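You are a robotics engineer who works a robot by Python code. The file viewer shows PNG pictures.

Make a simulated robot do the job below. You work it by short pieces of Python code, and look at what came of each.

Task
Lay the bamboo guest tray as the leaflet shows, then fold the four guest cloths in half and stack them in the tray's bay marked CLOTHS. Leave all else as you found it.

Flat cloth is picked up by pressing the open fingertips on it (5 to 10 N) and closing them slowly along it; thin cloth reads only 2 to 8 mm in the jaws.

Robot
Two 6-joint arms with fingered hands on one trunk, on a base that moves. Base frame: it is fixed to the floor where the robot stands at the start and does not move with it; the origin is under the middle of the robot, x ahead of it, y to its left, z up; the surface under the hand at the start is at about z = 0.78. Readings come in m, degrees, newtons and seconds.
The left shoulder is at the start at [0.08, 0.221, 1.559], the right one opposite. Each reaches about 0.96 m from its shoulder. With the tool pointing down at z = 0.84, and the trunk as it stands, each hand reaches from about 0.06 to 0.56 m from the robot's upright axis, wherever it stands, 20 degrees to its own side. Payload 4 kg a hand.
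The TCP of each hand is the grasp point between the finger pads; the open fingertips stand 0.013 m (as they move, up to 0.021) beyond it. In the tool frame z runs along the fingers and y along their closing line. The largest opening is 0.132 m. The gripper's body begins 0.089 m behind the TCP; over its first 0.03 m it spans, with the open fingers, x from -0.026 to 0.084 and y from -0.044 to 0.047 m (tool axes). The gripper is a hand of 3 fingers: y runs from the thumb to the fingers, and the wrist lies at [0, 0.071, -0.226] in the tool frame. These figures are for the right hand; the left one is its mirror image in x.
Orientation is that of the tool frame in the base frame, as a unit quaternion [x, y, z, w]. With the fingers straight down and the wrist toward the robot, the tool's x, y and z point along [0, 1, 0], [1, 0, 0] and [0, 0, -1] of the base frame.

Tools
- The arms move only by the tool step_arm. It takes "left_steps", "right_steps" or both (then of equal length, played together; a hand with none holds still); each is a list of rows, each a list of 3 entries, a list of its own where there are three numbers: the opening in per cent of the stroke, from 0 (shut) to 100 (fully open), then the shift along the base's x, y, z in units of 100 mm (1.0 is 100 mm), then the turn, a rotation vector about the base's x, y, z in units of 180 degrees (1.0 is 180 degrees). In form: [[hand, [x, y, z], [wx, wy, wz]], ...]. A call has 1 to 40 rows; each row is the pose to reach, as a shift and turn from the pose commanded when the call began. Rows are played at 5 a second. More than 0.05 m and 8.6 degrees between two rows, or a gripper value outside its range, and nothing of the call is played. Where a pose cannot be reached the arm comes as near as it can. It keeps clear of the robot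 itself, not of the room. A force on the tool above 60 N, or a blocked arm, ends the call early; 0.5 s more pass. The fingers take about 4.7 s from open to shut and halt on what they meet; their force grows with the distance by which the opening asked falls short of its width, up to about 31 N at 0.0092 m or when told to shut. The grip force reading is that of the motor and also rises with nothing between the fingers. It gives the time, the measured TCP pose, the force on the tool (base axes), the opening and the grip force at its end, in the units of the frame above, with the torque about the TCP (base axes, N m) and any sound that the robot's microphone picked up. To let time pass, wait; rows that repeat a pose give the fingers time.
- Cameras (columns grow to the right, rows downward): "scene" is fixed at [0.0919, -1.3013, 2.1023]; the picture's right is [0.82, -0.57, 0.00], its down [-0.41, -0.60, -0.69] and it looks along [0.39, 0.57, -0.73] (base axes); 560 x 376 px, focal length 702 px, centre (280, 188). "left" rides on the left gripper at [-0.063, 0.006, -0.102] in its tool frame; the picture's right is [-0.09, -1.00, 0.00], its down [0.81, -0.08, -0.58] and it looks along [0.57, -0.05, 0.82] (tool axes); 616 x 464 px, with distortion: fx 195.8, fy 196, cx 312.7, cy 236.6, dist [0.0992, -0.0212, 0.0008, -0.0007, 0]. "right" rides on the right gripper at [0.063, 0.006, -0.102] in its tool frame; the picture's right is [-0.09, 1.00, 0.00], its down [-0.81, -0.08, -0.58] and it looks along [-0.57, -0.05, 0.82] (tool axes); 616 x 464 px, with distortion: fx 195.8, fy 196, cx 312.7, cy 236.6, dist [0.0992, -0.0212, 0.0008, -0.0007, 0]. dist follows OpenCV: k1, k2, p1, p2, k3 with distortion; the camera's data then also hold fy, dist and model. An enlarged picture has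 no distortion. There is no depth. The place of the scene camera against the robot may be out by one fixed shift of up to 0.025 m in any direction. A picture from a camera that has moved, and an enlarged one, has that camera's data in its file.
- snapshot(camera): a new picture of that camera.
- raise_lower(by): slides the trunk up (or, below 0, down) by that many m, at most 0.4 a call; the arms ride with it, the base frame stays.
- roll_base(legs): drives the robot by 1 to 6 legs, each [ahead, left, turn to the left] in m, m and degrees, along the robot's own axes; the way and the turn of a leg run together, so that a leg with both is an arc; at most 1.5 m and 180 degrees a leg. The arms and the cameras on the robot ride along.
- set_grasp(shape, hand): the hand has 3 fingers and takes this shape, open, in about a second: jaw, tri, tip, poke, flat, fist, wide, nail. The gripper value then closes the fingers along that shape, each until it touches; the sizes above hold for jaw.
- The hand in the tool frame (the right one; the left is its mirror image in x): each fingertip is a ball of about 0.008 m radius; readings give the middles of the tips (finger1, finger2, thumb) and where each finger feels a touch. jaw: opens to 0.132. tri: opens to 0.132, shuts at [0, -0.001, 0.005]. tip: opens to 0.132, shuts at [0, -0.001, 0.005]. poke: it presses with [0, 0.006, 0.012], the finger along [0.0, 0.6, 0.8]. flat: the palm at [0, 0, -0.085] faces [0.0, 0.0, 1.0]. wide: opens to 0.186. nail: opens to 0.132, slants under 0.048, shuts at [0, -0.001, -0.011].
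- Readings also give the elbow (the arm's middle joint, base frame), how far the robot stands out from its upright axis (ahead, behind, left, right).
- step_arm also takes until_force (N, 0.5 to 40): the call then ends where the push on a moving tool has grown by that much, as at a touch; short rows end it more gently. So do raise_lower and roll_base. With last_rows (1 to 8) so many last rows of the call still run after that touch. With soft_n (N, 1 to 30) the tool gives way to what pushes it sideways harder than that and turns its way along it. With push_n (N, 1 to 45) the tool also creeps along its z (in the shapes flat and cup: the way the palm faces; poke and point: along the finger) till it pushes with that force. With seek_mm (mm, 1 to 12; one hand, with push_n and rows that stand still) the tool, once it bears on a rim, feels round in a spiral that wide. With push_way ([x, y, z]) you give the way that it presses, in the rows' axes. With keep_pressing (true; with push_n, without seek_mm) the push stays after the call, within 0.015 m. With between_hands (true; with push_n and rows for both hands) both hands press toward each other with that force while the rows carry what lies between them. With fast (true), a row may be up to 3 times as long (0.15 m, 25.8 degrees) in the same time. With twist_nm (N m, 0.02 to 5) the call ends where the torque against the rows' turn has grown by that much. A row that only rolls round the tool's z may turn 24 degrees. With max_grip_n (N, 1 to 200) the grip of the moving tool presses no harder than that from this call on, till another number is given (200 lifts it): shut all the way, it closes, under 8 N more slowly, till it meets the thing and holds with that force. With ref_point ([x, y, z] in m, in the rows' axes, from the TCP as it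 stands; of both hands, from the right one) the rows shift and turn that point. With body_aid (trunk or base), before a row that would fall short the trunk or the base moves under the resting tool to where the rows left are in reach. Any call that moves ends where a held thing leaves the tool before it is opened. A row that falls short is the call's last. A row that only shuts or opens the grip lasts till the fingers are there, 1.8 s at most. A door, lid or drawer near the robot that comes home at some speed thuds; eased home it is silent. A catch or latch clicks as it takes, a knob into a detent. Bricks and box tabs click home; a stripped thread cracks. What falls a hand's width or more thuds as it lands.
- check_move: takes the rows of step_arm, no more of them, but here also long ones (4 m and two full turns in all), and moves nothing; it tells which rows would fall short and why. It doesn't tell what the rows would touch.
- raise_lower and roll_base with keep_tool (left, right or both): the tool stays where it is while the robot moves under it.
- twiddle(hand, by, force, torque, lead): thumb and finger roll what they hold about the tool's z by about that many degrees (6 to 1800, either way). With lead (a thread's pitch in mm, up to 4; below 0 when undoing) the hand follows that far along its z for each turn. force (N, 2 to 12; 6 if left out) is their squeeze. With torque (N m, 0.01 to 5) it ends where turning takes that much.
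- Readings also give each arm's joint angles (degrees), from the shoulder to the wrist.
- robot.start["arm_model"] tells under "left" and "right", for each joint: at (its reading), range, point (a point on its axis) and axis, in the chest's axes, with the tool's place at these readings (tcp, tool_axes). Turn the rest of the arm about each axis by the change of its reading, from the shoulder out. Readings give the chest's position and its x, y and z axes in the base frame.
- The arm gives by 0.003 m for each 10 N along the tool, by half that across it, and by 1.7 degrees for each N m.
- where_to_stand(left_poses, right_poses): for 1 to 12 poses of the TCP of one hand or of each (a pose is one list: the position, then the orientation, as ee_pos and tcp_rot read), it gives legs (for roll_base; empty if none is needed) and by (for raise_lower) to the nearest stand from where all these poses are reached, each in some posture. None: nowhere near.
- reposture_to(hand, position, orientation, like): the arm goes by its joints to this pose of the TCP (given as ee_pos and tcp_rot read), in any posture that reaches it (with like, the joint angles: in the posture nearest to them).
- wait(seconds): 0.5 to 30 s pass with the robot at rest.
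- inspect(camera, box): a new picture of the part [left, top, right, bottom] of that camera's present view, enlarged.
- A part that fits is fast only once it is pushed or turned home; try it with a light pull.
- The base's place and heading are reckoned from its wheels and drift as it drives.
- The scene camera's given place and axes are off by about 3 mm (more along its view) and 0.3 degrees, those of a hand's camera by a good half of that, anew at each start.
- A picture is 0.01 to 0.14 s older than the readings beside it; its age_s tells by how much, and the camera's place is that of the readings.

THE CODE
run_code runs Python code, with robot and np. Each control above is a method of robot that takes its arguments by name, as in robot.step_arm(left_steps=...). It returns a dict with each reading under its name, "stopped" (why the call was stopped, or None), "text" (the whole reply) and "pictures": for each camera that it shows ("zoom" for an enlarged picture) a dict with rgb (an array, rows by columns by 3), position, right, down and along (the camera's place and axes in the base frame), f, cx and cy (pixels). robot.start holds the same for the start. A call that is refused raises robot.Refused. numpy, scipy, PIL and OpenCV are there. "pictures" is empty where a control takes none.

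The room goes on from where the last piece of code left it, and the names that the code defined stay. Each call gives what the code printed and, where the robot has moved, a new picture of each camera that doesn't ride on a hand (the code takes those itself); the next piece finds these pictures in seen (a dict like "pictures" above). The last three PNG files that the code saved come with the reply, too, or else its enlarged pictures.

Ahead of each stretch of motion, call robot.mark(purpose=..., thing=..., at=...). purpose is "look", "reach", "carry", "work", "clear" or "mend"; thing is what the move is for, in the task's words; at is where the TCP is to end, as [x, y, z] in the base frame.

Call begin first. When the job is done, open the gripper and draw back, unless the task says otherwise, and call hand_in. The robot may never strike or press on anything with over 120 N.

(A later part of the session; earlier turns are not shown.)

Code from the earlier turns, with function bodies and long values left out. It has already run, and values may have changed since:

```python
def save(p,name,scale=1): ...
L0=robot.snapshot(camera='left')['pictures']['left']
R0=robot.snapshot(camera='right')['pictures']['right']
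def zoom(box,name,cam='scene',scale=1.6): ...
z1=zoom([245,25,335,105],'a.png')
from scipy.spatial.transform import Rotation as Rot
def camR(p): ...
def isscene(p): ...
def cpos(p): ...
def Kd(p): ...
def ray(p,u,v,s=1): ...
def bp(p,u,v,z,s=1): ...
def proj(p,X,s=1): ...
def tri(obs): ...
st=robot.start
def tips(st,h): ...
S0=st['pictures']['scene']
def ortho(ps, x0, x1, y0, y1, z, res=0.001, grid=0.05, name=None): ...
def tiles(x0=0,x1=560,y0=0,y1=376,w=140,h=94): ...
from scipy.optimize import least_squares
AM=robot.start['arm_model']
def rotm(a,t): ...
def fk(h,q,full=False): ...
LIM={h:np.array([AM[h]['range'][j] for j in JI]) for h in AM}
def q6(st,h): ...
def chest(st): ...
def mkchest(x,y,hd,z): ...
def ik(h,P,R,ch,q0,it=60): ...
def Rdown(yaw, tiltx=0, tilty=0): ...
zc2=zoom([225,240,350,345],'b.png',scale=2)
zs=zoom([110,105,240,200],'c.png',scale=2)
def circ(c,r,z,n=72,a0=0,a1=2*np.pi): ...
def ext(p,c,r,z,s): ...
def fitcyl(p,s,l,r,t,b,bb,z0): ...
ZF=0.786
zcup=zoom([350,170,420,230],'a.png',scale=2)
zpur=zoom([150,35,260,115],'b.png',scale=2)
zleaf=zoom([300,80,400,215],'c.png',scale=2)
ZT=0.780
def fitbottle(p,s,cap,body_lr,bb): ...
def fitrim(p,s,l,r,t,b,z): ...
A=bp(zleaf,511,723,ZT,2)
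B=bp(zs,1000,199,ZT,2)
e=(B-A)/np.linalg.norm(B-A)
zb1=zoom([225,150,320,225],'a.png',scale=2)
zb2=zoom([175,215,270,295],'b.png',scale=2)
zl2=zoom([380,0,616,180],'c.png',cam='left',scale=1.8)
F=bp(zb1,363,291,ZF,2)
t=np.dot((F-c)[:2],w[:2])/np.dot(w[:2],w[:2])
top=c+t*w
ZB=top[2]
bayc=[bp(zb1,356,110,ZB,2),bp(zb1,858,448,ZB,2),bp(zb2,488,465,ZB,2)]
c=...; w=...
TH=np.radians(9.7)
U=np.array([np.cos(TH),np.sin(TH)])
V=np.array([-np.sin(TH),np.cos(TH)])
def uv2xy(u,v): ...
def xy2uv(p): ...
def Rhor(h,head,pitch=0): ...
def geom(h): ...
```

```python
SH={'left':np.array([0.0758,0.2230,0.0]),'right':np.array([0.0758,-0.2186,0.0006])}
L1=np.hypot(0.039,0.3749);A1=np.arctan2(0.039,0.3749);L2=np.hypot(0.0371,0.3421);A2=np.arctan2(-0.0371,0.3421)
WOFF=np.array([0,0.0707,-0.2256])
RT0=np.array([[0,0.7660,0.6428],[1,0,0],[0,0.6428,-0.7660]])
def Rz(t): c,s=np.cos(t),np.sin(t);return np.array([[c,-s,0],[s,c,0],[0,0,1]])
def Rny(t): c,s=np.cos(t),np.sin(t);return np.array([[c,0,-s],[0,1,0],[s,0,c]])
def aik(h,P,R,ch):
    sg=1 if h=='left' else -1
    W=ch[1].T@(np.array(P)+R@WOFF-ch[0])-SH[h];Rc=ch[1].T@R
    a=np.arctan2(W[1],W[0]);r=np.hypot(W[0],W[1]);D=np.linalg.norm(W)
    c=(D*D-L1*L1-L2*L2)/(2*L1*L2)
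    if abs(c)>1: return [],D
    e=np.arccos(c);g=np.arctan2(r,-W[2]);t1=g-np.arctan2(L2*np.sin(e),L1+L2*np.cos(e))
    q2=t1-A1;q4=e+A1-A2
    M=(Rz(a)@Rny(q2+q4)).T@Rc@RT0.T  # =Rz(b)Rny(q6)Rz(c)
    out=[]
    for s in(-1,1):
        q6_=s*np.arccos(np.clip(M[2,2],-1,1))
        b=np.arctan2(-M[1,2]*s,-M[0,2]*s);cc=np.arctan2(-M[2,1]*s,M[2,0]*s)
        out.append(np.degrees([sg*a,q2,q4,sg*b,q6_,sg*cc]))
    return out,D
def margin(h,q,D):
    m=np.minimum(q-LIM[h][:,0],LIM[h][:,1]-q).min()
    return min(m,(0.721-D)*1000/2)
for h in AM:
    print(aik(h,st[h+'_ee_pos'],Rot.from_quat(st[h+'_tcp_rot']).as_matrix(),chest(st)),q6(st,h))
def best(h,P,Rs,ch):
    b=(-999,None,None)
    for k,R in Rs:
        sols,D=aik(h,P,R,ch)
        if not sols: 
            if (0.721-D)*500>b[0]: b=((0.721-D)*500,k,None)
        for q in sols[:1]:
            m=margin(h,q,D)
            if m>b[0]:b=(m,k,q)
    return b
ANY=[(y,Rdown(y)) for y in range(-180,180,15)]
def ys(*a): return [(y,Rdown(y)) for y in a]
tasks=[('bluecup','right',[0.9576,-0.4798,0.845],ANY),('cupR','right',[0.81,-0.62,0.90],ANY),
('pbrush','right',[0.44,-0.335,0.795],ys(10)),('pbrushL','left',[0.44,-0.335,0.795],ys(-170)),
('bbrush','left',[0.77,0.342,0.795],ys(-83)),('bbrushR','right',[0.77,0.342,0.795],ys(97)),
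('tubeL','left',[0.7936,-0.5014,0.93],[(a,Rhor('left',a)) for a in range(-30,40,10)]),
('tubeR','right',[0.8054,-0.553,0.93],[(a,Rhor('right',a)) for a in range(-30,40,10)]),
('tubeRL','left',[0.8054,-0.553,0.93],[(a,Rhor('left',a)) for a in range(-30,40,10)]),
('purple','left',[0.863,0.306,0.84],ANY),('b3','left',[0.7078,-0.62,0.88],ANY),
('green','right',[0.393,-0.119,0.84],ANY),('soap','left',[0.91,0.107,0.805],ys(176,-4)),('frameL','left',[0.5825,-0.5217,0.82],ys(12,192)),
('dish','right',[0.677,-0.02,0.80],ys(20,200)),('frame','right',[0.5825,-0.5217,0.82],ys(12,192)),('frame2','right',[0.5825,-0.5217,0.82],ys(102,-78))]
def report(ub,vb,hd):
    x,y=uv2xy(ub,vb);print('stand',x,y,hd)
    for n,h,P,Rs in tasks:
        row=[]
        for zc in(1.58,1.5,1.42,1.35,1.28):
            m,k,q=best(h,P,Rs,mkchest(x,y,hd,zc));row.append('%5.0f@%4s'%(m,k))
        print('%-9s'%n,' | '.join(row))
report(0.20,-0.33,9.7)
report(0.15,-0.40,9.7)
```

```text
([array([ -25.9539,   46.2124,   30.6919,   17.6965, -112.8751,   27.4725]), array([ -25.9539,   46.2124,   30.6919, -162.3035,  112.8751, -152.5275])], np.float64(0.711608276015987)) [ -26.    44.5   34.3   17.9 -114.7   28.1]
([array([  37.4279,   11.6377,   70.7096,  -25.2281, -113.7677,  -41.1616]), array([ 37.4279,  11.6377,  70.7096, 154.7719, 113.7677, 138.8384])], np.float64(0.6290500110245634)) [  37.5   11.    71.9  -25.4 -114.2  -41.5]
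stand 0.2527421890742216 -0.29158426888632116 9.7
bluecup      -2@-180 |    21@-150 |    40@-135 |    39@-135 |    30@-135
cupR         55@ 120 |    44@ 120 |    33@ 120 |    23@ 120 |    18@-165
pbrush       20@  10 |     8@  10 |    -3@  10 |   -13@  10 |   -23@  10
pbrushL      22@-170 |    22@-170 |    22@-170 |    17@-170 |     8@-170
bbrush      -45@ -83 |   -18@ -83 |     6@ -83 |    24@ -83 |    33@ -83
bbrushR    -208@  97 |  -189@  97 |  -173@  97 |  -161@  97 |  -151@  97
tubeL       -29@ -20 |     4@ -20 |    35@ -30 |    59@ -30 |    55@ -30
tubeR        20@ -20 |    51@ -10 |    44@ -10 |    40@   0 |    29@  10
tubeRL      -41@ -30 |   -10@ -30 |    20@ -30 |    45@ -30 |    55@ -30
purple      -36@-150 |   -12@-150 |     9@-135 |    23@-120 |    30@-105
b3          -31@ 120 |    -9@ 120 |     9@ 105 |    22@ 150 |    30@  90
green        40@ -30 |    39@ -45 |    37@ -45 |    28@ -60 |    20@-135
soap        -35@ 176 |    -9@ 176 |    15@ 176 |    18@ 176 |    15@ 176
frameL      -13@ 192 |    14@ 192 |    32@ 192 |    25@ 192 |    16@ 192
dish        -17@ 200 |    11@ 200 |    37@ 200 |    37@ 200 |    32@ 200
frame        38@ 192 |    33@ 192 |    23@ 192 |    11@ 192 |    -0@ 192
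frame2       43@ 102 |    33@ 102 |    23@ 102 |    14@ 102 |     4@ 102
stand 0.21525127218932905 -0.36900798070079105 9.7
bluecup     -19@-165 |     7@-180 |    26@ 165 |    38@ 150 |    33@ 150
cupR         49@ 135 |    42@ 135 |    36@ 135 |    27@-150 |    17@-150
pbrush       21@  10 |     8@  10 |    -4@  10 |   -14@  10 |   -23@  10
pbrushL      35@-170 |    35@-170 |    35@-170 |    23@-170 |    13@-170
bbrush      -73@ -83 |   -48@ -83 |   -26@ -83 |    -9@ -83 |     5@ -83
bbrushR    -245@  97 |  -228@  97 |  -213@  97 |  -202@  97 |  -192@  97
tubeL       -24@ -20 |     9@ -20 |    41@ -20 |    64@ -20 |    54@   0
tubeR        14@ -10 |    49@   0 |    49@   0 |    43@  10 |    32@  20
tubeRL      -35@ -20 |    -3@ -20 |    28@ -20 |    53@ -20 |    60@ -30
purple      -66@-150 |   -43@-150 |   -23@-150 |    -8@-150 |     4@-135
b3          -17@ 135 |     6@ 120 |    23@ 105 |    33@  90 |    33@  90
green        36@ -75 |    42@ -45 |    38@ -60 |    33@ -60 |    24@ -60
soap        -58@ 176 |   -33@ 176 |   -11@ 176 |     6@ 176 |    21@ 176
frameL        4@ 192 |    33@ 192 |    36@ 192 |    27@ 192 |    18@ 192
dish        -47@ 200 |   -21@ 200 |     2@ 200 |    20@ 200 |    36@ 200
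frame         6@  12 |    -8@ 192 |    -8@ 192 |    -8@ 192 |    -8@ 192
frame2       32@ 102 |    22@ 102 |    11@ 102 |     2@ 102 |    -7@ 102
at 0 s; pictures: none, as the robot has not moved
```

```python
from scipy.spatial.transform import Slerp
CUR=dict(robot.start)
def pose(h,s=None):
    s=s or CUR; return np.array(s[h+'_ee_pos'],float),Rot.from_quat(s[h+'_tcp_rot']).as_matrix()
CMD={h:list(pose(h))+[100.] for h in('left','right')}
def upd(r):
    CUR.update({k:v for k,v in r.items() if k!='pictures'}); return r
def resync(h): CMD[h][0],CMD[h][1]=pose(h)
def G(w): return float(np.clip(w/0.132*100,0,100))
DT=0.02
def dense(start,wps,v=0.2,w=38,T=0.5):
    """wps: dicts p,R,g,(v,w,t,yaw).  yaw = signed turn about base z for the leg instead of slerp"""
    P=[np.array(start[0])];Q=[Rot.from_matrix(start[1]).as_quat()];Gs=[start[2]];p0,R0,g0=start
    for wp in wps:
        p1=np.array(wp.get('p',p0),float);g1=wp.get('g',g0)
        if 'yaw' in wp: rv=np.array([0,0,np.radians(wp['yaw'])])
        else: rv=Rot.from_matrix(wp.get('R',R0)@R0.T).as_rotvec()
        t=max(np.linalg.norm(p1-p0)/wp.get('v',v),np.degrees(np.linalg.norm(rv))/wp.get('w',w),wp.get('t',0),abs(g1-g0)/21 if wp.get('gw',0) else 0,DT)
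        n=int(np.ceil(t/DT));s=np.arange(1,n+1)/n
        P+=list(p0+np.outer(s,p1-p0));Q+=list((Rot.from_rotvec(np.outer(s,rv))*Rot.from_matrix(R0)).as_quat());Gs+=list(g0+s*(g1-g0))
        p0=p1;R0=Rot.from_rotvec(rv).as_matrix()@R0;g0=g1
    Q=np.array(Q)
    for i in range(1,len(Q)):
        if Q[i]@Q[i-1]<0:Q[i]*=-1
    A=np.c_[np.array(P),Q,Gs];k=max(1,int(T/DT))
    A=np.vstack([np.repeat(A[:1],k-1,0),A,np.repeat(A[-1:],k-1,0)])
    return np.array([np.convolve(A[:,i],np.ones(k)/k,'valid') for i in range(8)]).T
def sample(A,n=None):
    n=n or max(1,int(np.ceil((len(A)-1)*DT/0.2)))
    s=np.linspace(0,len(A)-1,n+1)[1:]
    B=np.array([np.interp(s,np.arange(len(A)),A[:,i]) for i in range(8)]).T
    return [(b[:3],Rot.from_quat(b[3:7]).as_matrix(),float(np.clip(b[7],0,100))) for b in B]
def torows(start,ps):
    return [[round(g,2),[float(x) for x in (p-start[0])*10],[float(x) for x in Rot.from_matrix(R@start[1].T).as_rotvec()/np.pi]] for p,R,g in ps]
# room model
LEAF=(A.copy(),B.copy())
OBJ={'bluecup':([0.9576,-0.4798],0.029,0.862),'pinkcup':([0.591,-0.142],0.029,0.862),'orange':([0.6985,-0.1482],0.015,0.864),'purple':([0.8631,0.3061],0.015,0.864),
'green':([0.393,-0.119],0.015,0.864),'jar':([0.45,-0.185],0.03,0.845),'soap':([0.91,0.107],0.04,0.804),'tubeL':([0.7936,-0.5014],0.012,0.826),'tubeR':([0.8054,-0.553],0.012,0.826)}
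BAY=[bayc[0][:2],bayc[1][:2],bayc[2][:2],bayc[2][:2]+bayc[0][:2]-bayc[1][:2]]
def rectd(X,o,a,b):
    d=X-o;s=np.clip(d@a/(a@a),0,1);t=np.clip(d@b/(b@b),0,1);return np.linalg.norm(d-np.outer(s,a)-np.outer(t,b),axis=1)
def spheres(h,P,R,g,q=None,ch=None):
    m=1 if h=='right' else -1;o=g/100*0.066;S=[]
    for x,sg in((0.012,1),(-0.012,1),(0,-1)):
        tip=np.array([x,sg*(o+0.0085),0.005]);base=np.array([x,sg*0.033,-0.089]);kn=np.array([x,sg*max(0.04,0.5*(o+0.0085+0.033)+0.008),-0.045])
        S+=[(*tip,0.008),(*(tip*.66+kn*.34),0.009),(*(tip*.33+kn*.67),0.011),(*kn,0.012),(*(kn+base)/2,0.012)]
    S+=[(0,0.005,-0.128,0.052),(m*0.066,0.006,-0.108,0.024),(-m*0.058,0.0,-0.125,0.022),(0,0.035,-0.18,0.045),(0,0.071,-0.226,0.062)]
    S=np.array(S);X=P+S[:,:3]@R.T;r=S[:,3]
    if q is not None:
        _,_,pts,_=fk(h,q,True);pts=ch[0]+pts@ch[1].T
        E=[pts[2]+(pts[4]-pts[2])*s for s in np.linspace(0,0.85,6)]
        X=np.vstack([X,E]);r=np.r_[r,0.07,0.065,0.06,0.05,0.045,0.045]
    return X,r
def clear(X,r,skip=()):
    D={}
    D['wall']=(0.998-X[:,:2]@U-r).min();D['table']=(X[:,2]-ZT-r).min()
    D['leaflet']=(rectd(X,LEAF[0],LEAF[1]-LEAF[0],np.array([0.149,0.0258,0.2604]))-r).min()
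    D['bay']=min((rectd(X,np.r_[BAY[i],0.78],np.r_[BAY[(i+1)%4]-BAY[i],0],np.array([0,0,0.072]))-r-0.004).min() for i in range(4))
    for n,(c,rad,top) in OBJ.items():
        D[n]=(np.hypot(np.maximum(np.linalg.norm(X[:,:2]-c,axis=1)-rad,0),np.maximum(X[:,2]-top,0))-r).min()
    return {k:v for k,v in D.items() if k not in skip}
def audit(h,ps,ch=None,q0=None,skip=(),quiet=False):
    ch=ch or chest(CUR);q=q6(CUR,h) if q0 is None else q0;mm=(999,);C={};jump=0
    for i,(p,R,g) in enumerate(ps):
        sols,D=aik(h,p,R,ch)
        if not sols: mm=min(mm,((0.721-D)*500,i,'far'));continue
        qn=min(sols,key=lambda s:np.abs(s-q).max());jump=max(jump,np.abs(qn-q).max());q=qn
        mm=min(mm,(margin(h,q,D),i,str(q.round())))
        for k,v in clear(*spheres(h,p,R,g,q,ch),skip).items():C[k]=min(C.get(k,(9,0)),(v,i))
    if not quiet: print(h,len(ps),'rows; margin %.0f at %d %s'%mm,'jump %.0f'%jump,'end',q.round(),'| near:',{k:(round(v[0]*1000),v[1]) for k,v in C.items() if v[0]<0.04})
    return q,mm[0],C
def plan(left=None,right=None,**k):
    W={h:w for h,w in(('left',left),('right',right)) if w};Ds={h:dense(CMD[h],w,**k) for h,w in W.items()}
    PS={h:sample(D) for h,D in Ds.items()};n=max(len(p) for p in PS.values())
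    return {h:p+[p[-1]]*(n-len(p)) for h,p in PS.items()}
def show(r,hs=('left','right')):
    print('t',r.get('time'),'stopped:',r.get('stopped'))
    for h in hs:
        p,R=pose(h);print(' ',h,p,'err',((p-CMD[h][0])*1000).round(1),'aerr %.1f'%np.degrees(Rot.from_matrix(R@CMD[h][1].T).magnitude()),'F',CUR[h+'_ft_force'],'gap',CUR[h+'_finger_gap'],'grip',CUR[h+'_finger_force'])
    ex=[l for l in r['text'].split('\n') if not any(l.startswith(s) for s in('time','left_ee','right_ee','left_tcp','right_tcp','left_ft','right_ft','left_finger_','right_finger_','left_shape','right_shape','left_fingertips','right_fingertips','left_joint','right_joint','left_elbow','right_elbow','trunk travel','robot x','stands out','chest'))]
    if ex:print('  ',' / '.join(ex))
def check(PS):
    r=robot.check_move(**{h+'_steps':torows(CMD[h],ps) for h,ps in PS.items()});print('check:',r['text'][:600]);return r
def run(PS,**kw):
    n=len(next(iter(PS.values())))
    for i in range(0,n,40):
        r=upd(robot.step_arm(**{h+'_steps':torows(CMD[h],ps[i:i+40]) for h,ps in PS.items()},**kw))
        for h,ps in PS.items():
            CMD[h]=list(ps[min(n,i+40)-1])
        if r['stopped'] or any(k in kw for k in('push_n','soft_n')):
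            show(r,PS.keys())
            for h in PS: resync(h)
            if r['stopped']: return r
        elif i+40>=n: show(r,PS.keys())
    return r
# stand B
xB,yB=uv2xy(0.20,-0.33);ZC=1.37;chB=mkchest(xB,yB,9.7,ZC);ch0=mkchest(-0.0017,0.0008,0,1.559)
def B2now(p,R): return ch0[0]+chB[1].T@(np.array(p)-chB[0]),chB[1].T@R
pr,Rr=B2now([0.945,-0.485,0.94],Rdown(-150));pl,Rl=B2now([0.75,0.32,0.90],Rdown(-83))
print(pr,pl)
PS=plan(right=[dict(p=[0.45,-0.47,0.98],yaw=-50,g=85),dict(p=pr,yaw=-109.7,g=G(0.085))],left=[dict(p=[0.60,0.10,1.03],yaw=-40,g=80),dict(p=pl,yaw=-52.7,g=G(0.04))])
for h in PS: audit(h,PS[h])
check(PS)
```

```text
[ 0.6481 -0.3065  1.129 ] [0.5915 0.5199 1.089 ]
left 24 rows; margin -13 at 5 [ -17.   38.   53.  -14. -128.  -22.] jump 12 end [  24.   30.   77.  -35.  -87. -121.] | near: {}
right 24 rows; margin -17 at 7 [  36.   21.   72.   12. -132.   19.] jump 11 end [ 12.  25.  92.  20. -82. 151.] | near: {}
check: left hand would fall short: row 2, 3, 4, 5, 6, 7, 8, 9, 10, 11, 12, 13, 14, 15, 16, 17, 18, 19, 20, 21, 22, 23, 24 (row 2: joint 5 at its end (1 is at the shoulder); short by 0.016 m and 4.0 degrees; another posture of the arm reaches the last pose; with body_aid the robot looks for a place from which the rows are in reach)
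right hand would fall short: row 2, 3, 4, 5, 6, 7, 8, 9, 10, 11, 12, 13, 14, 15, 16, 17, 18, 19, 20, 21, 22, 23, 24 (row 2: joint 5 at its end (1 is at the shoulder); short by 0.011 m and 4.0 degrees; another posture of the arm reaches the last pose; with body_aid the robot
at 0 s; pictures: scene
```

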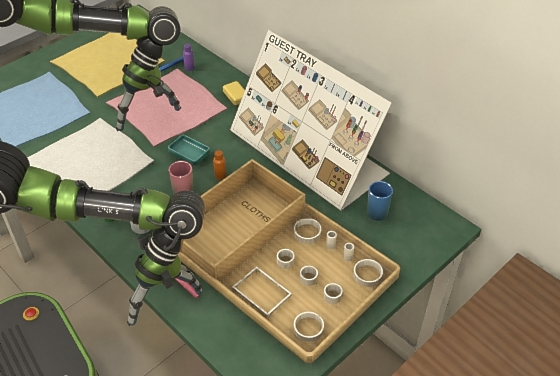

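```python
def afk(h,q,ch):
    sg=1 if h=='left' else -1;a,q2,q4,b,q6_,c=np.radians(q);a*=sg;b*=sg;c*=sg
    t1=q2+A1;t2=q2+q4+A2
    r=L1*np.sin(t1)+L2*np.sin(t2);z=-L1*np.cos(t1)-L2*np.cos(t2)
    W=ch[0]+ch[1]@(SH[h]+[r*np.cos(a),r*np.sin(a),z]);R=ch[1]@Rz(a)@Rny(q2+q4)@Rz(b)@Rny(q6_)@Rz(c)@U_RT0
    return W-R@WOFF,R
U_RT0=Rot.from_matrix(RT0).as_matrix();RT0=U_RT0
def nearq(h,p,R,ch,q): 
    s,D=aik(h,p,R,ch); return min(s,key=lambda x:np.abs(x-q).max())
def dense(start,wps,v=0.2,w=38,T=0.5,h=None,ch=None):
    ch=ch or chest(CUR)
    P=[np.array(start[0])];Q=[Rot.from_matrix(start[1]).as_quat()];Gs=[start[2]];p0,R0,g0=start
    for wp in wps:
        p1=np.array(wp.get('p',p0),float);g1=wp.get('g',g0)
        if 'yaw' in wp: rv=np.array([0,0,np.radians(wp['yaw'])])
        else: rv=Rot.from_matrix(wp.get('R',R0)@R0.T).as_rotvec()
        R1=Rot.from_rotvec(rv).as_matrix()@R0
        s=np.linspace(0,1,61)
        if wp.get('j'):
            qa=aik(h,p0,R0,ch)[0][wp.get('b0',0)];qb=aik(h,p1,R1,ch)[0][wp.get('b1',0)]
            F=[afk(h,qa+x*(qb-qa),ch) for x in s];pp=np.array([f[0] for f in F]);rr=Rot.from_matrix([f[1] for f in F])
            if wp['j']=='rot': pp=p0+np.outer(s,p1-p0)
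        else:
            pp=p0+np.outer(s,p1-p0);rr=Rot.from_rotvec(np.outer(s,rv))*Rot.from_matrix(R0)
        dt=np.maximum(np.linalg.norm(np.diff(pp,axis=0),axis=1)/wp.get('v',v),np.degrees((rr[1:]*rr[:-1].inv()).magnitude())/wp.get('w',w))+1e-6
        tt=np.r_[0,np.cumsum(dt)];t=max(tt[-1],wp.get('t',0),DT);tt=tt/tt[-1]
        n=int(np.ceil(t/DT));x=np.arange(1,n+1)/n
        P+=list(np.array([np.interp(x,tt,pp[:,i]) for i in range(3)]).T);Q+=list(Slerp(tt,rr)(np.clip(x,0,1)).as_quat());Gs+=list(g0+x*(g1-g0))
        p0=p1;R0=R1;g0=g1
    Q=np.array(Q)
    for i in range(1,len(Q)):
        if Q[i]@Q[i-1]<0:Q[i]*=-1
    A=np.c_[np.array(P),Q,Gs];k=max(1,int(T/DT))
    A=np.vstack([np.repeat(A[:1],k-1,0),A,np.repeat(A[-1:],k-1,0)])
    return np.array([np.convolve(A[:,i],np.ones(k)/k,'valid') for i in range(8)]).T
def plan(left=None,right=None,sync=False,**k):
    W={h:w for h,w in(('left',left),('right',right)) if w};Ds={h:dense(CMD[h],w,h=h,**k) for h,w in W.items()}
    PS={h:sample(D) for h,D in Ds.items()};n=max(len(p) for p in PS.values())
    if sync: return {h:sample(D,n) for h,D in Ds.items()}
    return {h:p+[p[-1]]*(n-len(p)) for h,p in PS.items()}
PS=plan(right=[dict(p=pr,R=Rr,j=1,g=G(0.085))],left=[dict(p=pl,R=Rl,j=1,g=G(0.04))],sync=True)
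for h in PS: audit(h,PS[h]);print(np.array([p[0] for p in PS[h]])[::4])
check(PS)
# dry audit of the key poses at stand B
def key(h,p,R,g,skip=(),ch=None):
    ch=ch or chB
    s,D=aik(h,p,R,ch)
    if not s: print('far',D);return
    audit(h,[(np.array(p),R,g)],ch,s[0],skip)
for y in(-165,-150,-135): key('right',[0.9576,-0.4798,0.843],Rdown(y),G(0.085))
for y in(-150,-135,-120): key('right',[0.7695,-0.4392,0.85],Rdown(y),G(0.075))
for y in(-100,-80,-60): key('right',[0.591,-0.142,0.843],Rdown(y),G(0.085))
for y in(-165,-150,-135): key('right',[0.81,-0.62,0.85],Rdown(y),G(0.075))
```

```text
left 27 rows; margin 2 at 0 [ -26.   46.   31.   17. -113.   26.] jump 7 end [  24.   30.   77.  -35.  -87. -121.] | near: {}
[[ 0.5714 -0.0485  0.9868]
 [ 0.6367  0.003   0.9926]
 [ 0.6946  0.0921  1.0104]
 [ 0.7131  0.2012  1.0308]
 [ 0.6958  0.3122  1.0479]
 [ 0.6545  0.4168  1.0651]
 [ 0.6013  0.5059  1.0852]]
right 27 rows; margin 1 at 0 [  37.   12.   71.  -25. -114.  -40.] jump 8 end [ 12.  25.  92.  20. -82. 151.] | near: {}
[[ 0.3681 -0.4944  0.8919]
 [ 0.4385 -0.5264  0.9217]
 [ 0.5003 -0.5429  0.9688]
 [ 0.5429 -0.5328  1.0149]
 [ 0.5749 -0.4926  1.0508]
 [ 0.6065 -0.4222  1.0807]
 [ 0.6408 -0.3282  1.1188]]
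check: every row is in reach
left fingertips at the last pose, as now bent (base frame): [[0.574, 0.448, 1.085], [0.598, 0.447, 1.085], [0.593, 0.596, 1.086]]
right fingertips at the last pose, as now bent (base frame): [[0.582, -0.342, 1.125], [0.574, -0.32, 1.125], [0.717, -0.28, 1.126]]
right 1 rows; margin 9 at 0 [ 10.  22.  80.  11. -63. 163.] jump 0 end [ 10.  22.  80.  11. -63. 163.] | near: {'leaflet': (27, 0), 'bluecup': (12, 0)}
right 1 rows; margin 27 at 0 [ 12.  23.  78.  22. -67. 145.] jump 0 end [ 12.  23.  78.  22. -67. 145.] | near: {'leaflet': (34, 0), 'bluecup': (12, 0)}
right 1 rows; margin 42 at 0 [ 13.  25.  75.  30. -73. 129.] jump 0 end [ 13.  25.  75.  30. -73. 129.] | near: {'leaflet': (35, 0), 'bluecup': (12, 0)}
right 1 rows; margin 18 at 0 [  6.  -5. 115.  17. -74. 154.] jump 0 end [  6.  -5. 115.  17. -74. 154.] | near: {'bay': (29, 0)}
right 1 rows; margin 33 at 0 [  9.  -4. 114.  27. -80. 139.] jump 0 end [  9.  -4. 114.  27. -80. 139.] | near: {'bay': (18, 0), 'tubeL': (37, 0)}
right 1 rows; margin 27 at 0 [ 10.  -2. 111.  34. -88. 125.] jump 0 end [ 10.  -2. 111.  34. -88. 125.] | near: {'bay': (9, 0), 'tubeL': (26, 0)}
right 1 rows; margin 18 at 0 [-44.  -3. 112.  17. -72. 154.] jump 0 end [-44.  -3. 112.  17. -72. 154.] | near: {'bay': (38, 0), 'pinkcup': (12, 0)}
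right 1 rows; margin 34 at 0 [-41.  -1. 110.  30. -81. 133.] jump 0 end [-41.  -1. 110.  30. -81. 133.] | near: {'bay': (38, 0), 'pinkcup': (12, 0)}
right 1 rows; margin 23 at 0 [-39.   2. 106.  37. -92. 116.] jump 0 end [-39.   2. 106.  37. -92. 116.] | near: {'bay': (38, 0), 'pinkcup': (12, 0)}
right 1 rows; margin 27 at 0 [ 31.   4. 106.  23. -76. 145.] jump 0 end [ 31.   4. 106.  23. -76. 145.] | near: {}
right 1 rows; margin 32 at 0 [ 33.   5. 103.  31. -83. 130.] jump 0 end [ 33.   5. 103.  31. -83. 130.] | near: {}
right 1 rows; margin 24 at 0 [ 34.   8. 100.  37. -91. 117.] jump 0 end [ 34.   8. 100.  37. -91. 117.] | near: {'tubeR': (35, 0)}
at 0 s; pictures: scene
```

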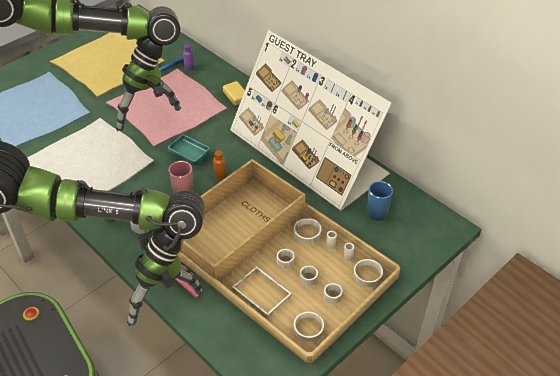

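```python
report(0.225,-0.33,9.7)
xB,yB=uv2xy(0.225,-0.33);chB=mkchest(xB,yB,9.7,1.559);chB2=mkchest(xB,yB,9.7,1.39)
def B2now(p,R,c=None): 
    c=c or chB; return ch0[0]+c[1].T@(np.array(p)-c[0]),c[1].T@R
def drytest(rightposes,leftpose):
    # rightposes: list of (p,R,chest)
    pl,Rl=B2now(*leftpose)
    W=[dict(p=B2now(*a)[0],R=B2now(*a)[1],j=1) for a in rightposes]
    PS=plan(right=W,left=[dict(p=pl,R=Rl,j=1)],v=0.5,w=90)
    PS={h:p[::max(1,int(np.ceil(len(p)/39)))]+[p[-1]] for h,p in PS.items()}
    check(PS)
lp=([0.75,0.32,0.90],Rdown(-83),chB2)
drytest([([0.44,-0.335,0.795],Rdown(10),chB)],lp)
for y in(-20,-45,-70):
    key('right',[0.393,-0.119,0.835],Rdown(y),G(0.05),ch=chB2)
drytest([([0.5,-0.3,0.95],Rdown(-80),chB2),([0.393,-0.119,0.835],Rdown(-45),chB2)],([0.85,0.29,0.93],Rdown(-100),chB2))
for y in(-165,-150,-135): key('right',[0.9576,-0.4798,0.843],Rdown(y),G(0.085))
```

```text
stand 0.2773847758014429 -0.28737203439719605 9.7
bluecup       5@-165 |    30@-150 |    46@-135 |    37@-135 |    28@-135
cupR         54@ 120 |    44@ 120 |    33@ 120 |    24@-165 |    16@-165
pbrush       23@  10 |    11@  10 |     0@  10 |   -10@  10 |   -20@  10
pbrushL      17@-170 |    17@-170 |    17@-170 |    14@-170 |     5@-170
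bbrush      -36@ -83 |    -9@ -83 |    15@ -83 |    34@ -83 |    32@ -83
bbrushR    -202@  97 |  -183@  97 |  -167@  97 |  -154@  97 |  -144@  97
tubeL       -25@ -30 |     8@ -30 |    40@ -30 |    56@ -30 |    52@ -30
tubeR        23@ -20 |    48@ -10 |    42@ -10 |    38@   0 |    25@   0
tubeRL      -37@ -30 |    -5@ -30 |    25@ -30 |    50@ -30 |    52@ -30
purple      -28@-150 |    -3@-150 |    18@-165 |    31@-180 |    37@-105
b3          -27@ 120 |    -4@ 120 |    14@ 105 |    24@  90 |    33@ 165
green        37@ -15 |    37@ -30 |    35@ -45 |    29@ -45 |    19@ -45
soap        -27@ 176 |     1@ 176 |    23@ 176 |    18@ 176 |    14@ 176
frameL      -11@ 192 |    16@ 192 |    29@ 192 |    23@ 192 |    14@ 192
dish        -12@ 200 |    17@ 200 |    43@ 200 |    39@ 200 |    34@ 200
frame        35@ 192 |    29@ 192 |    21@ 192 |     9@ 192 |    -2@ 192
frame2       42@ 102 |    34@ 102 |    24@ 102 |    13@ 102 |     3@ 102
check: every row is in reach
left fingertips at the last pose, as now bent (base frame): [[0.549, 0.448, 1.065], [0.573, 0.447, 1.065], [0.568, 0.596, 1.066]]
right fingertips at the last pose, as now bent (base frame): [[0.224, -0.06, 0.791], [0.224, -0.084, 0.791], [0.075, -0.073, 0.792]]
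right 1 rows; margin 20 at 0 [-70.  -4. 108.  39. -95. 106.] jump 0 end [-70.  -4. 108.  39. -95. 106.] | near: {'green': (11, 0), 'jar': (11, 0)}
right 1 rows; margin 35 at 0 [-72.  -8. 112.  32. -79. 128.] jump 0 end [-72.  -8. 112.  32. -79. 128.] | near: {'green': (11, 0), 'jar': (12, 0)}
right 1 rows; margin 17 at 0 [-76. -11. 115.  17. -67. 155.] jump 0 end [-76. -11. 115.  17. -67. 155.] | near: {'green': (11, 0), 'jar': (10, 0)}
check: every row is in reach
left fingertips at the last pose, as now bent (base frame): [[0.622, 0.409, 1.095], [0.645, 0.401, 1.095], [0.684, 0.545, 1.096]]
right fingertips at the last pose, as now bent (base frame): [[0.192, 0.095, 1.0], [0.173, 0.081, 1.0], [0.096, 0.209, 1.001]]
right 1 rows; margin 12 at 0 [ 10.  25.  42.  21. -30. 150.] jump 0 end [ 10.  25.  42.  21. -30. 150.] | near: {'leaflet': (27, 0), 'bluecup': (12, 0)}
right 1 rows; margin 10 at 0 [ 12.  27.  39.  36. -36. 123.] jump 0 end [ 12.  27.  39.  36. -36. 123.] | near: {'leaflet': (34, 0), 'bluecup': (12, 0)}
right 1 rows; margin 5 at 0 [ 14.  31.  32.  45. -44. 103.] jump 0 end [ 14.  31.  32.  45. -44. 103.] | near: {'leaflet': (35, 0), 'bluecup': (12, 0)}
at 0 s; pictures: scene
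```

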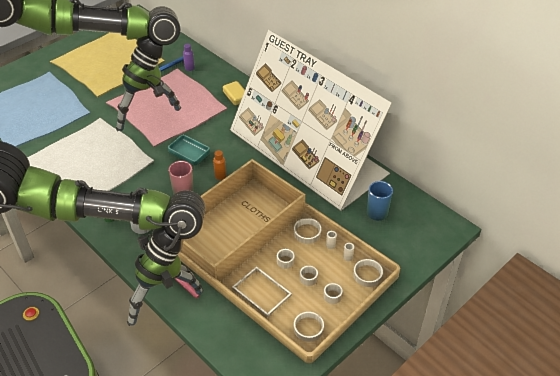

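```python
pr,Rr=B2now([0.89,-0.505,0.96],Rdown(-150));pl,Rl=B2now([0.755,0.325,0.89],Rdown(-83),chB2)
PS=plan(right=[dict(p=pr,R=Rr,j=1,g=G(0.088))],left=[dict(p=pl,R=Rl,j=1,g=G(0.04))],sync=True)
for h in PS: audit(h,PS[h]);print(np.array([p[0] for p in PS[h]])[::4])
r=check(PS)
if 'every row' in r['text']:
    robot.mark(purpose='reach',thing='blue cup',at=[0.9576,-0.4798,0.843])
    r=run(PS);print(r['text']);print(r['pictures'].keys())
    T1=tiles()
    ortho(T1,0.25,1.05,-0.85,0.75,0.78,res=0.001,name='a.png')
    R1=robot.snapshot(camera='right')['pictures']['right'];L1p=robot.snapshot(camera='left')['pictures']['left']
    save(R1,'r.png',1.5);save(L1p,'l.png',1.5)
```

```text
left 27 rows; margin 2 at 0 [ -26.   46.   31.   17. -113.   26.] jump 7 end [  25.   26.   78.  -35.  -84. -120.] | near: {}
[[ 0.5713 -0.0483  0.9866]
 [ 0.6351  0.0061  0.9874]
 [ 0.6899  0.0986  0.9991]
 [ 0.7042  0.209   1.0135]
 [ 0.683   0.3194  1.0257]
 [ 0.6382  0.4228  1.0388]
 [ 0.5824  0.5103  1.0557]]
right 27 rows; margin 2 at 0 [  37.   12.   71.  -25. -113.  -39.] jump 8 end [ 16.   8.  87.  25. -63. 139.] | near: {'bay': (31, 14)}
[[ 0.3673 -0.4936  0.8905]
 [ 0.4247 -0.514   0.8965]
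 [ 0.4715 -0.5215  0.9152]
 [ 0.4988 -0.508   0.932 ]
 [ 0.5161 -0.4708  0.9398]
 [ 0.5344 -0.4106  0.9437]
 [ 0.5595 -0.334   0.9557]]
check: every row is in reach
left fingertips at the last pose, as now bent (base frame): [[0.555, 0.452, 1.055], [0.579, 0.451, 1.055], [0.574, 0.6, 1.056]]
right fingertips at the last pose, as now bent (base frame): [[0.499, -0.353, 0.956], [0.491, -0.33, 0.956], [0.635, -0.29, 0.957]]
t 6.8 stopped: None
  left [0.5708 0.525  1.0604] err [-1.5  1.1  1.4] aerr 0.4 F [-0.2, -0.5, 0.2] gap 0.0396 grip 0.1
  right [ 0.5647 -0.3161  0.9611] err [-0.8  0.8  1.1] aerr 0.2 F [0.1, -0.2, -0.5] gap 0.0896 grip 0.1
   left joints allow a turn about the tool's z of: [40.0, -60.0] / right joints allow a turn about the tool's z of: [20.0, -90.0]
time: 6.8
left_ee_pos: [0.5708, 0.525, 1.0604]
left_tcp_rot: [1.0, -0.025, 0.002, 0.003]
left_ft_force: [-0.2, -0.5, 0.2]
left_ft_torque: [0.09, -0.01, -0.01]
left_finger_gap: 0.0396
left_finger_force: 0.1
left_shape: jaw
left_fingertips: [[-0.012, 0.0276, 0.0045], [0.0122, 0.0291, 0.006], [-0.0003, -0.0299, 0.0042]]
left_joint angles: [25.9, 25.7, 0.0, 79.1, -34.2, -84.0, -121.4]
left_elbow: [0.257, 0.307, 1.238]
right_ee_pos: [0.5647, -0.3161, 0.9611]
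right_tcp_rot: [0.82, -0.572, -0.001, 0.001]
right_ft_force: [0.1, -0.2, -0.5]
right_ft_torque: [0.02, 0.0, 0.02]
right_finger_gap: 0.0896
right_finger_force: 0.1
right_shape: jaw
right_fingertips: [[0.0124, 0.0518, 0.0048], [-0.0123, 0.0517, 0.005], [-0.0006, -0.0528, 0.0046]]
right_joint angles: [16.1, 7.9, 0.0, 87.7, 25.0, -63.8, 139.0]
right_elbow: [0.166, -0.245, 1.193]
left joints allow a turn about the tool's z of: [40.0, -60.0]
right joints allow a turn about the tool's z of: [20.0, -90.0]
trunk travel left (down, up): [-0.812, 0.028]
robot x, y, heading: [-0.0017, 0.0008, 0.0]
stands out: [0.64, 0.29, 0.59, 0.4]
chest position: [0.004, 0.0006, 1.559]
chest axes: [[1.0, 0.0, -0.0026], [0.0, 1.0, -0.0004], [0.0026, 0.0004, 1.0]]
dict_keys([])
at 7 s; pictures: scene, a.png, r.png, l.png
```

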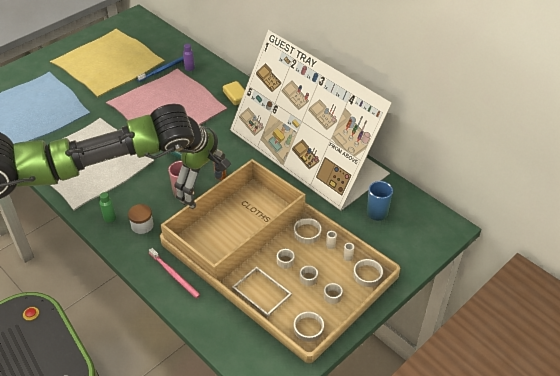

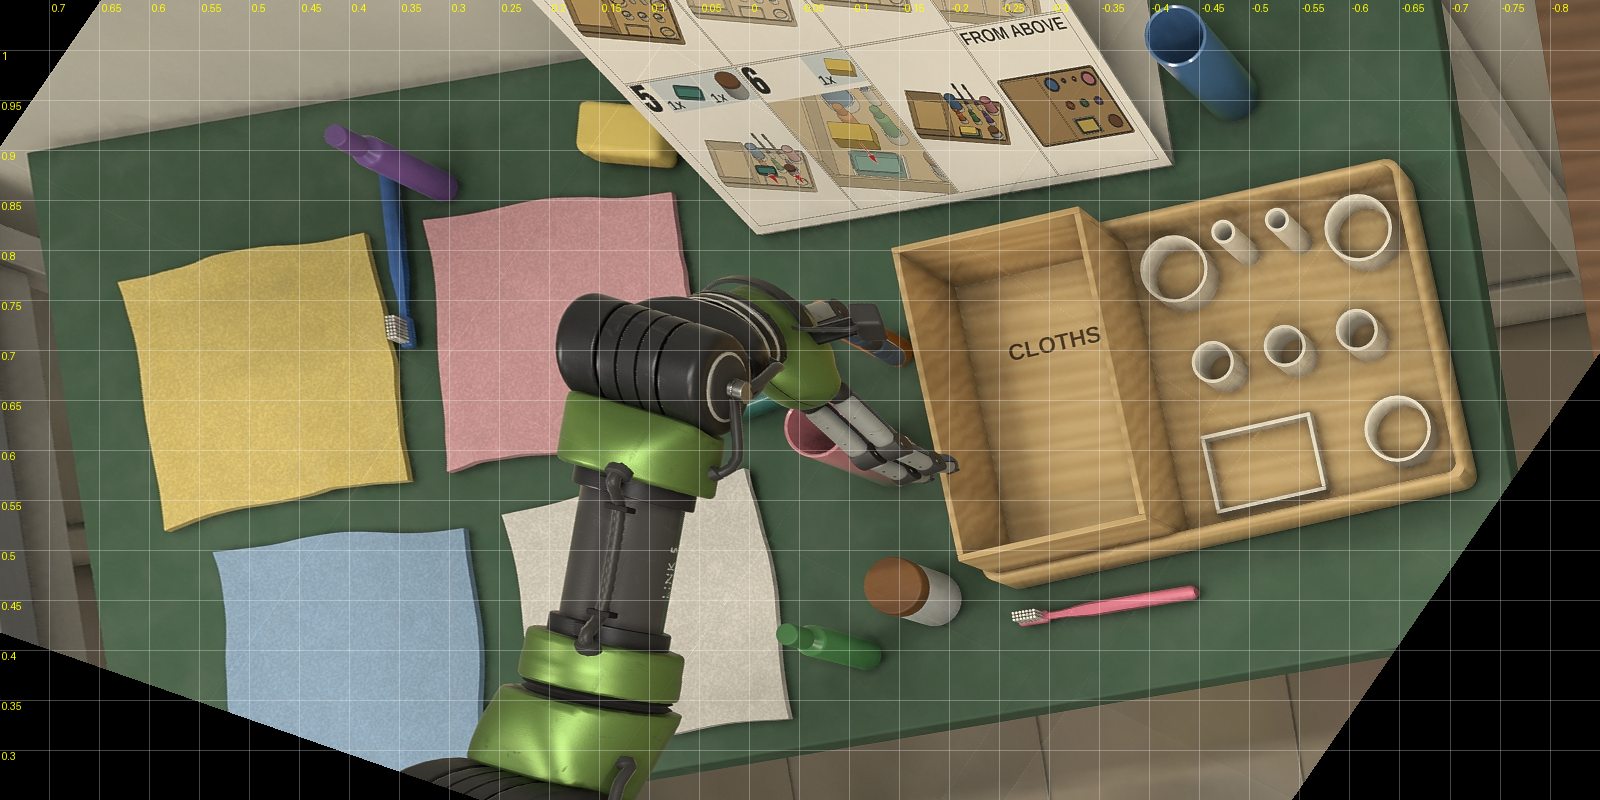

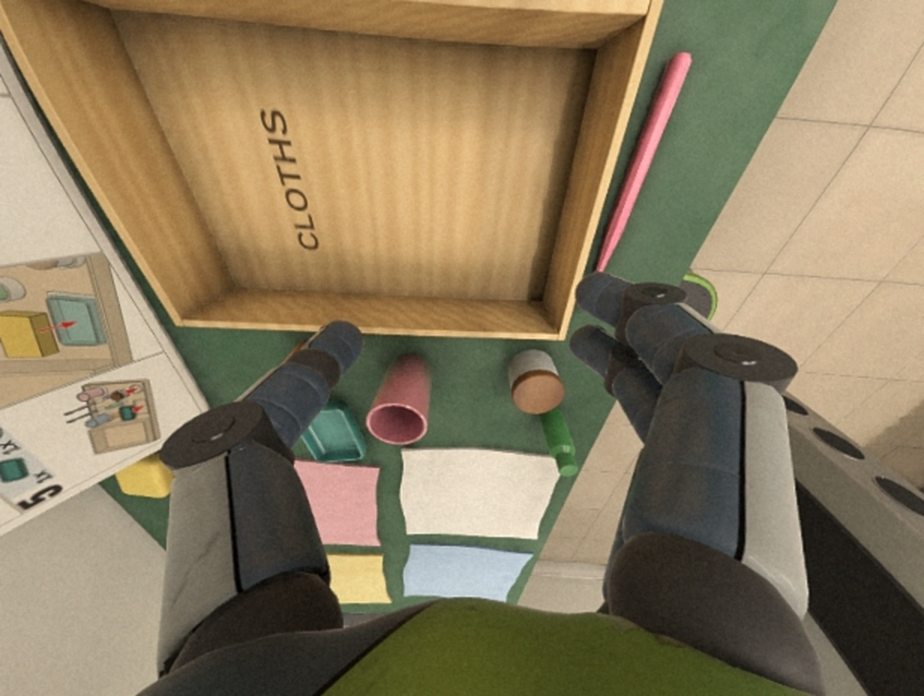

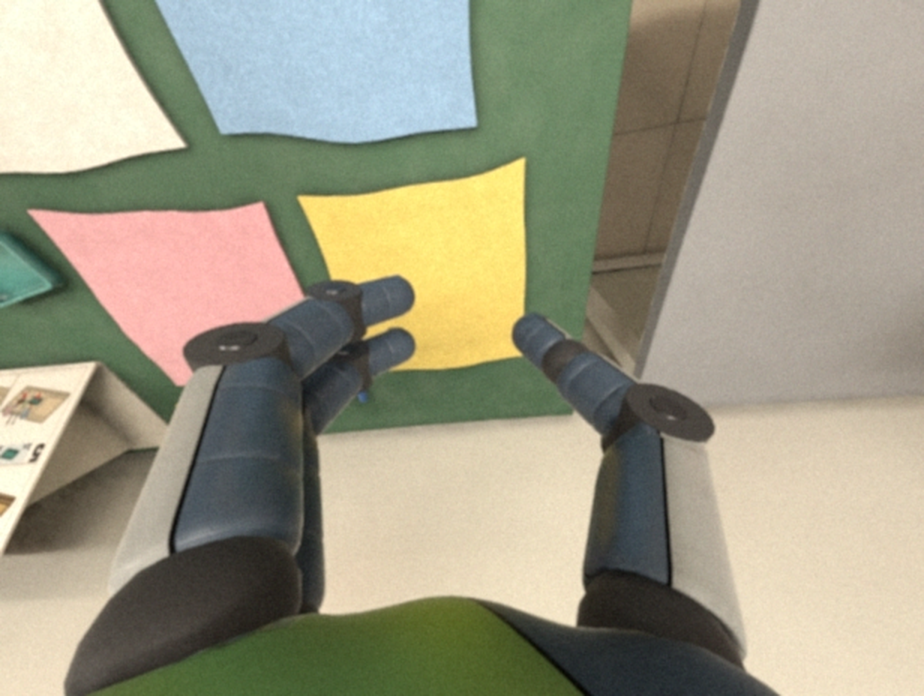

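```python
zj=zoom([92,183,172,240],'a.png',scale=2)
zpb=zoom([135,238,215,302],'b.png',scale=2)
zbb=zoom([125,38,205,92],'c.png',scale=2)
Rl_=pose('left');
for uv,x in[((237,345),-0.023),((335,292),-0.021),((667,412),-0.011),((560,352),-0.009)]:
    w=Rl_[1].T@ray(L1p,*uv,1.5);c=Rl_[1].T@(cpos(L1p)-Rl_[0]);print(c+w*(x-c[0])/w[0])
Rl_=pose('left',st)
for uv,x in[((183,353),-0.023),((688,422),-0.011)]:
    w=Rl_[1].T@ray(L0,*uv,1.5);c=Rl_[1].T@(cpos(L0)-Rl_[0]);print(c+w*(x-c[0])/w[0])
```

```text
[-0.023   0.0498 -0.049 ]
[-0.021   0.0431 -0.0149]
[-0.011  -0.0498 -0.0477]
[-0.009  -0.0304 -0.0206]
[-0.023   0.0577 -0.053 ]
[-0.011  -0.0517 -0.0505]
at 7 s; pictures: a.png, b.png, c.png
```

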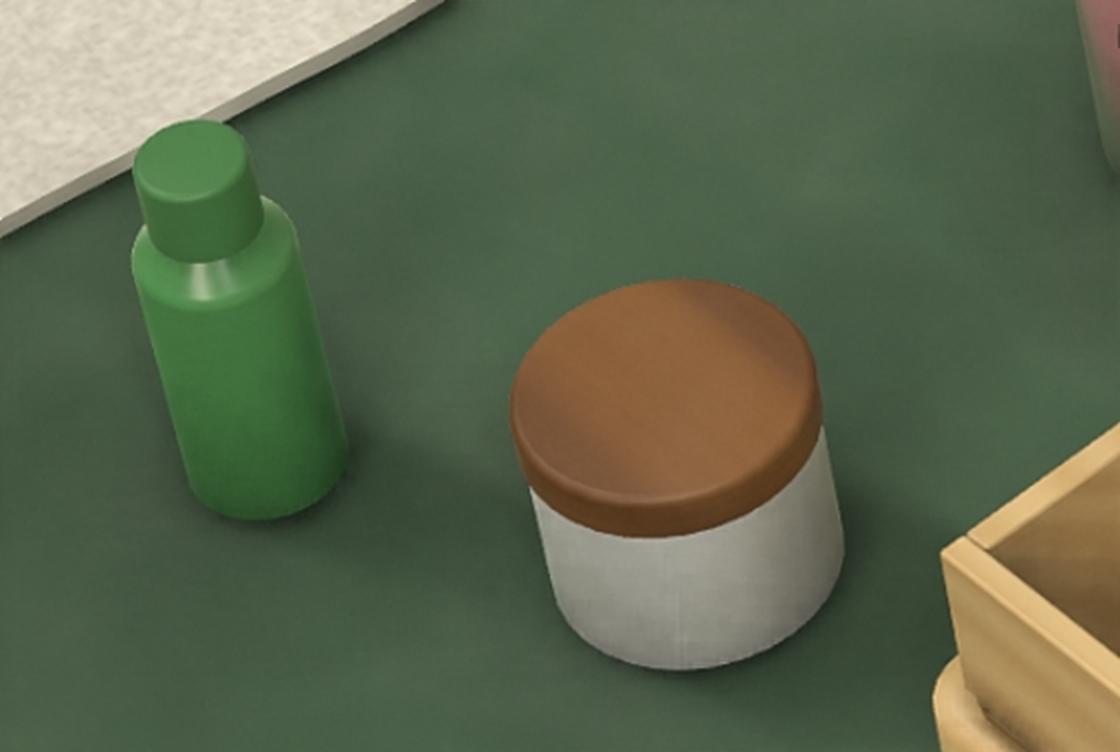

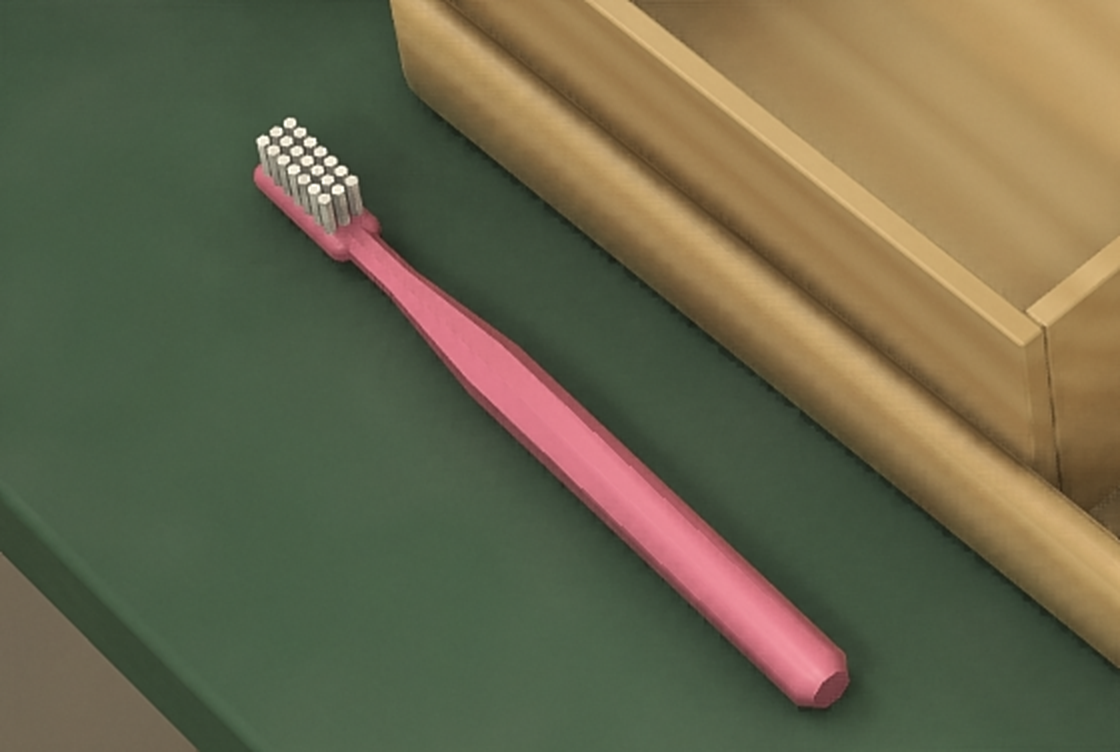

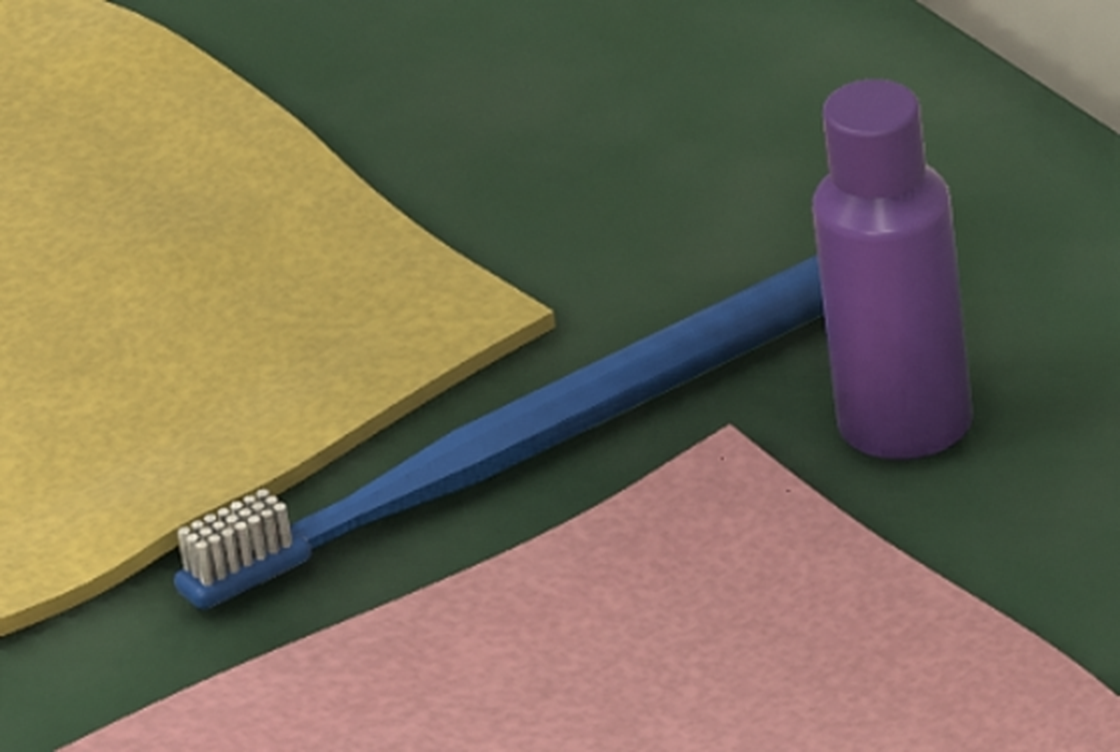

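```python
print('green',fitbottle(zj,2,[133,251,119,203],[187,348],520))
print('jar',fitcyl(zj,2,510,817,278,506,670,ZT))
zz=0.785
pb=[bp(zpb,*uv,zz,2) for uv in[(831,690),(495,370),(366,243),(272,165)]];print('pink brush',pb,np.linalg.norm(pb[0]-pb[1]),np.linalg.norm(pb[0]-pb[3]),np.degrees(np.arctan2(*(pb[2]-pb[0])[[1,0]])))
print('width',np.linalg.norm(bp(zpb,610,435,zz,2)-bp(zpb,565,478,zz,2)),np.linalg.norm(bp(zpb,838,648,zz,2)-bp(zpb,790,695,zz,2)))
bb=[bp(zbb,*uv,zz,2) for uv in[(820,287),(460,457),(305,531),(188,590)]];print('blue brush',bb,np.degrees(np.arctan2(*(bb[0]-bb[2])[[1,0]])))
print('purple',fitbottle(zbb,2,[823,921,79,137],[836,972],459))
zk=zoom([125,140,235,215],'a.png',scale=2)
th=np.radians(9.7);d=np.array([xB+0.0017,yB-0.0008]);leg=Rz(-th/2)[:2,:2]@d/(np.sin(th/2)/(th/2));print(leg)
robot.mark(purpose='reach',thing='blue cup',at=[0.9576,-0.4798,0.843])
r=upd(robot.roll_base(legs=[[float(leg[0]),float(leg[1]),9.7]]));print(r['text'])
for h in CMD: resync(h)
```

```text
green (array([ 0.3959, -0.1169,  0.0106,  0.8635,  0.0151]), np.float64(2.485776448576871))
jar (array([ 0.4521, -0.1837,  0.0279,  0.8265]), np.float64(0.08075201404136578))
pink brush [array([ 0.4572, -0.4494,  0.785 ]), array([ 0.4405, -0.3455,  0.785 ]), array([ 0.4342, -0.3028,  0.785 ]), array([ 0.4279, -0.2743,  0.785 ])] 0.10527887035682723 0.17755165183571278 98.8805664816967
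width 0.01298371672055428 0.01369554799390876
blue brush [array([0.8685, 0.3541, 0.785 ]), array([0.7726, 0.3443, 0.785 ]), array([0.7323, 0.34  , 0.785 ]), array([0.7018, 0.3357, 0.785 ])] 5.94507877248796
purple (array([0.863 , 0.3061, 0.0106, 0.8632, 0.0151]), np.float64(1.9182967163974354))
[ 0.254  -0.3111]
time: 9.8
left_ee_pos: [0.7508, 0.3311, 1.0604]
left_tcp_rot: [0.998, 0.06, 0.0, 0.001]
left_ft_force: [-0.1, -1.1, 0.3]
left_ft_torque: [0.16, -0.02, 0.01]
left_finger_gap: 0.0396
left_finger_force: 0.1
left_shape: jaw
left_fingertips: [[-0.012, 0.0276, 0.0045], [0.0122, 0.0291, 0.006], [-0.0003, -0.0299, 0.0042]]
left_joint angles: [25.8, 25.7, 0.0, 79.0, -34.3, -84.0, -121.3]
left_elbow: [0.478, 0.063, 1.238]
right_ee_pos: [0.8879, -0.4986, 0.9604]
right_tcp_rot: [0.866, -0.5, -0.002, 0.002]
right_ft_force: [0.1, 0.5, -0.6]
right_ft_torque: [-0.08, 0.0, -0.01]
right_finger_gap: 0.0896
right_finger_force: 0.0
right_shape: jaw
right_fingertips: [[0.0124, 0.0518, 0.0048], [-0.0123, 0.0517, 0.005], [-0.0006, -0.0528, 0.0046]]
right_joint angles: [16.1, 7.9, 0.0, 87.7, 25.0, -63.9, 139.0]
right_elbow: [0.482, -0.496, 1.193]
trunk travel left (down, up): [-0.812, 0.028]
robot x, y, heading: [0.2793, -0.2865, 10.0]
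stands out: [0.64, 0.29, 0.59, 0.41]
chest position: [0.2819, -0.2825, 1.559]
chest axes: [[0.9854, 0.1705, -0.0033], [-0.1705, 0.9854, 0.0005], [0.0034, 0.0001, 1.0]]
at 10 s; pictures: scene, a.png
```

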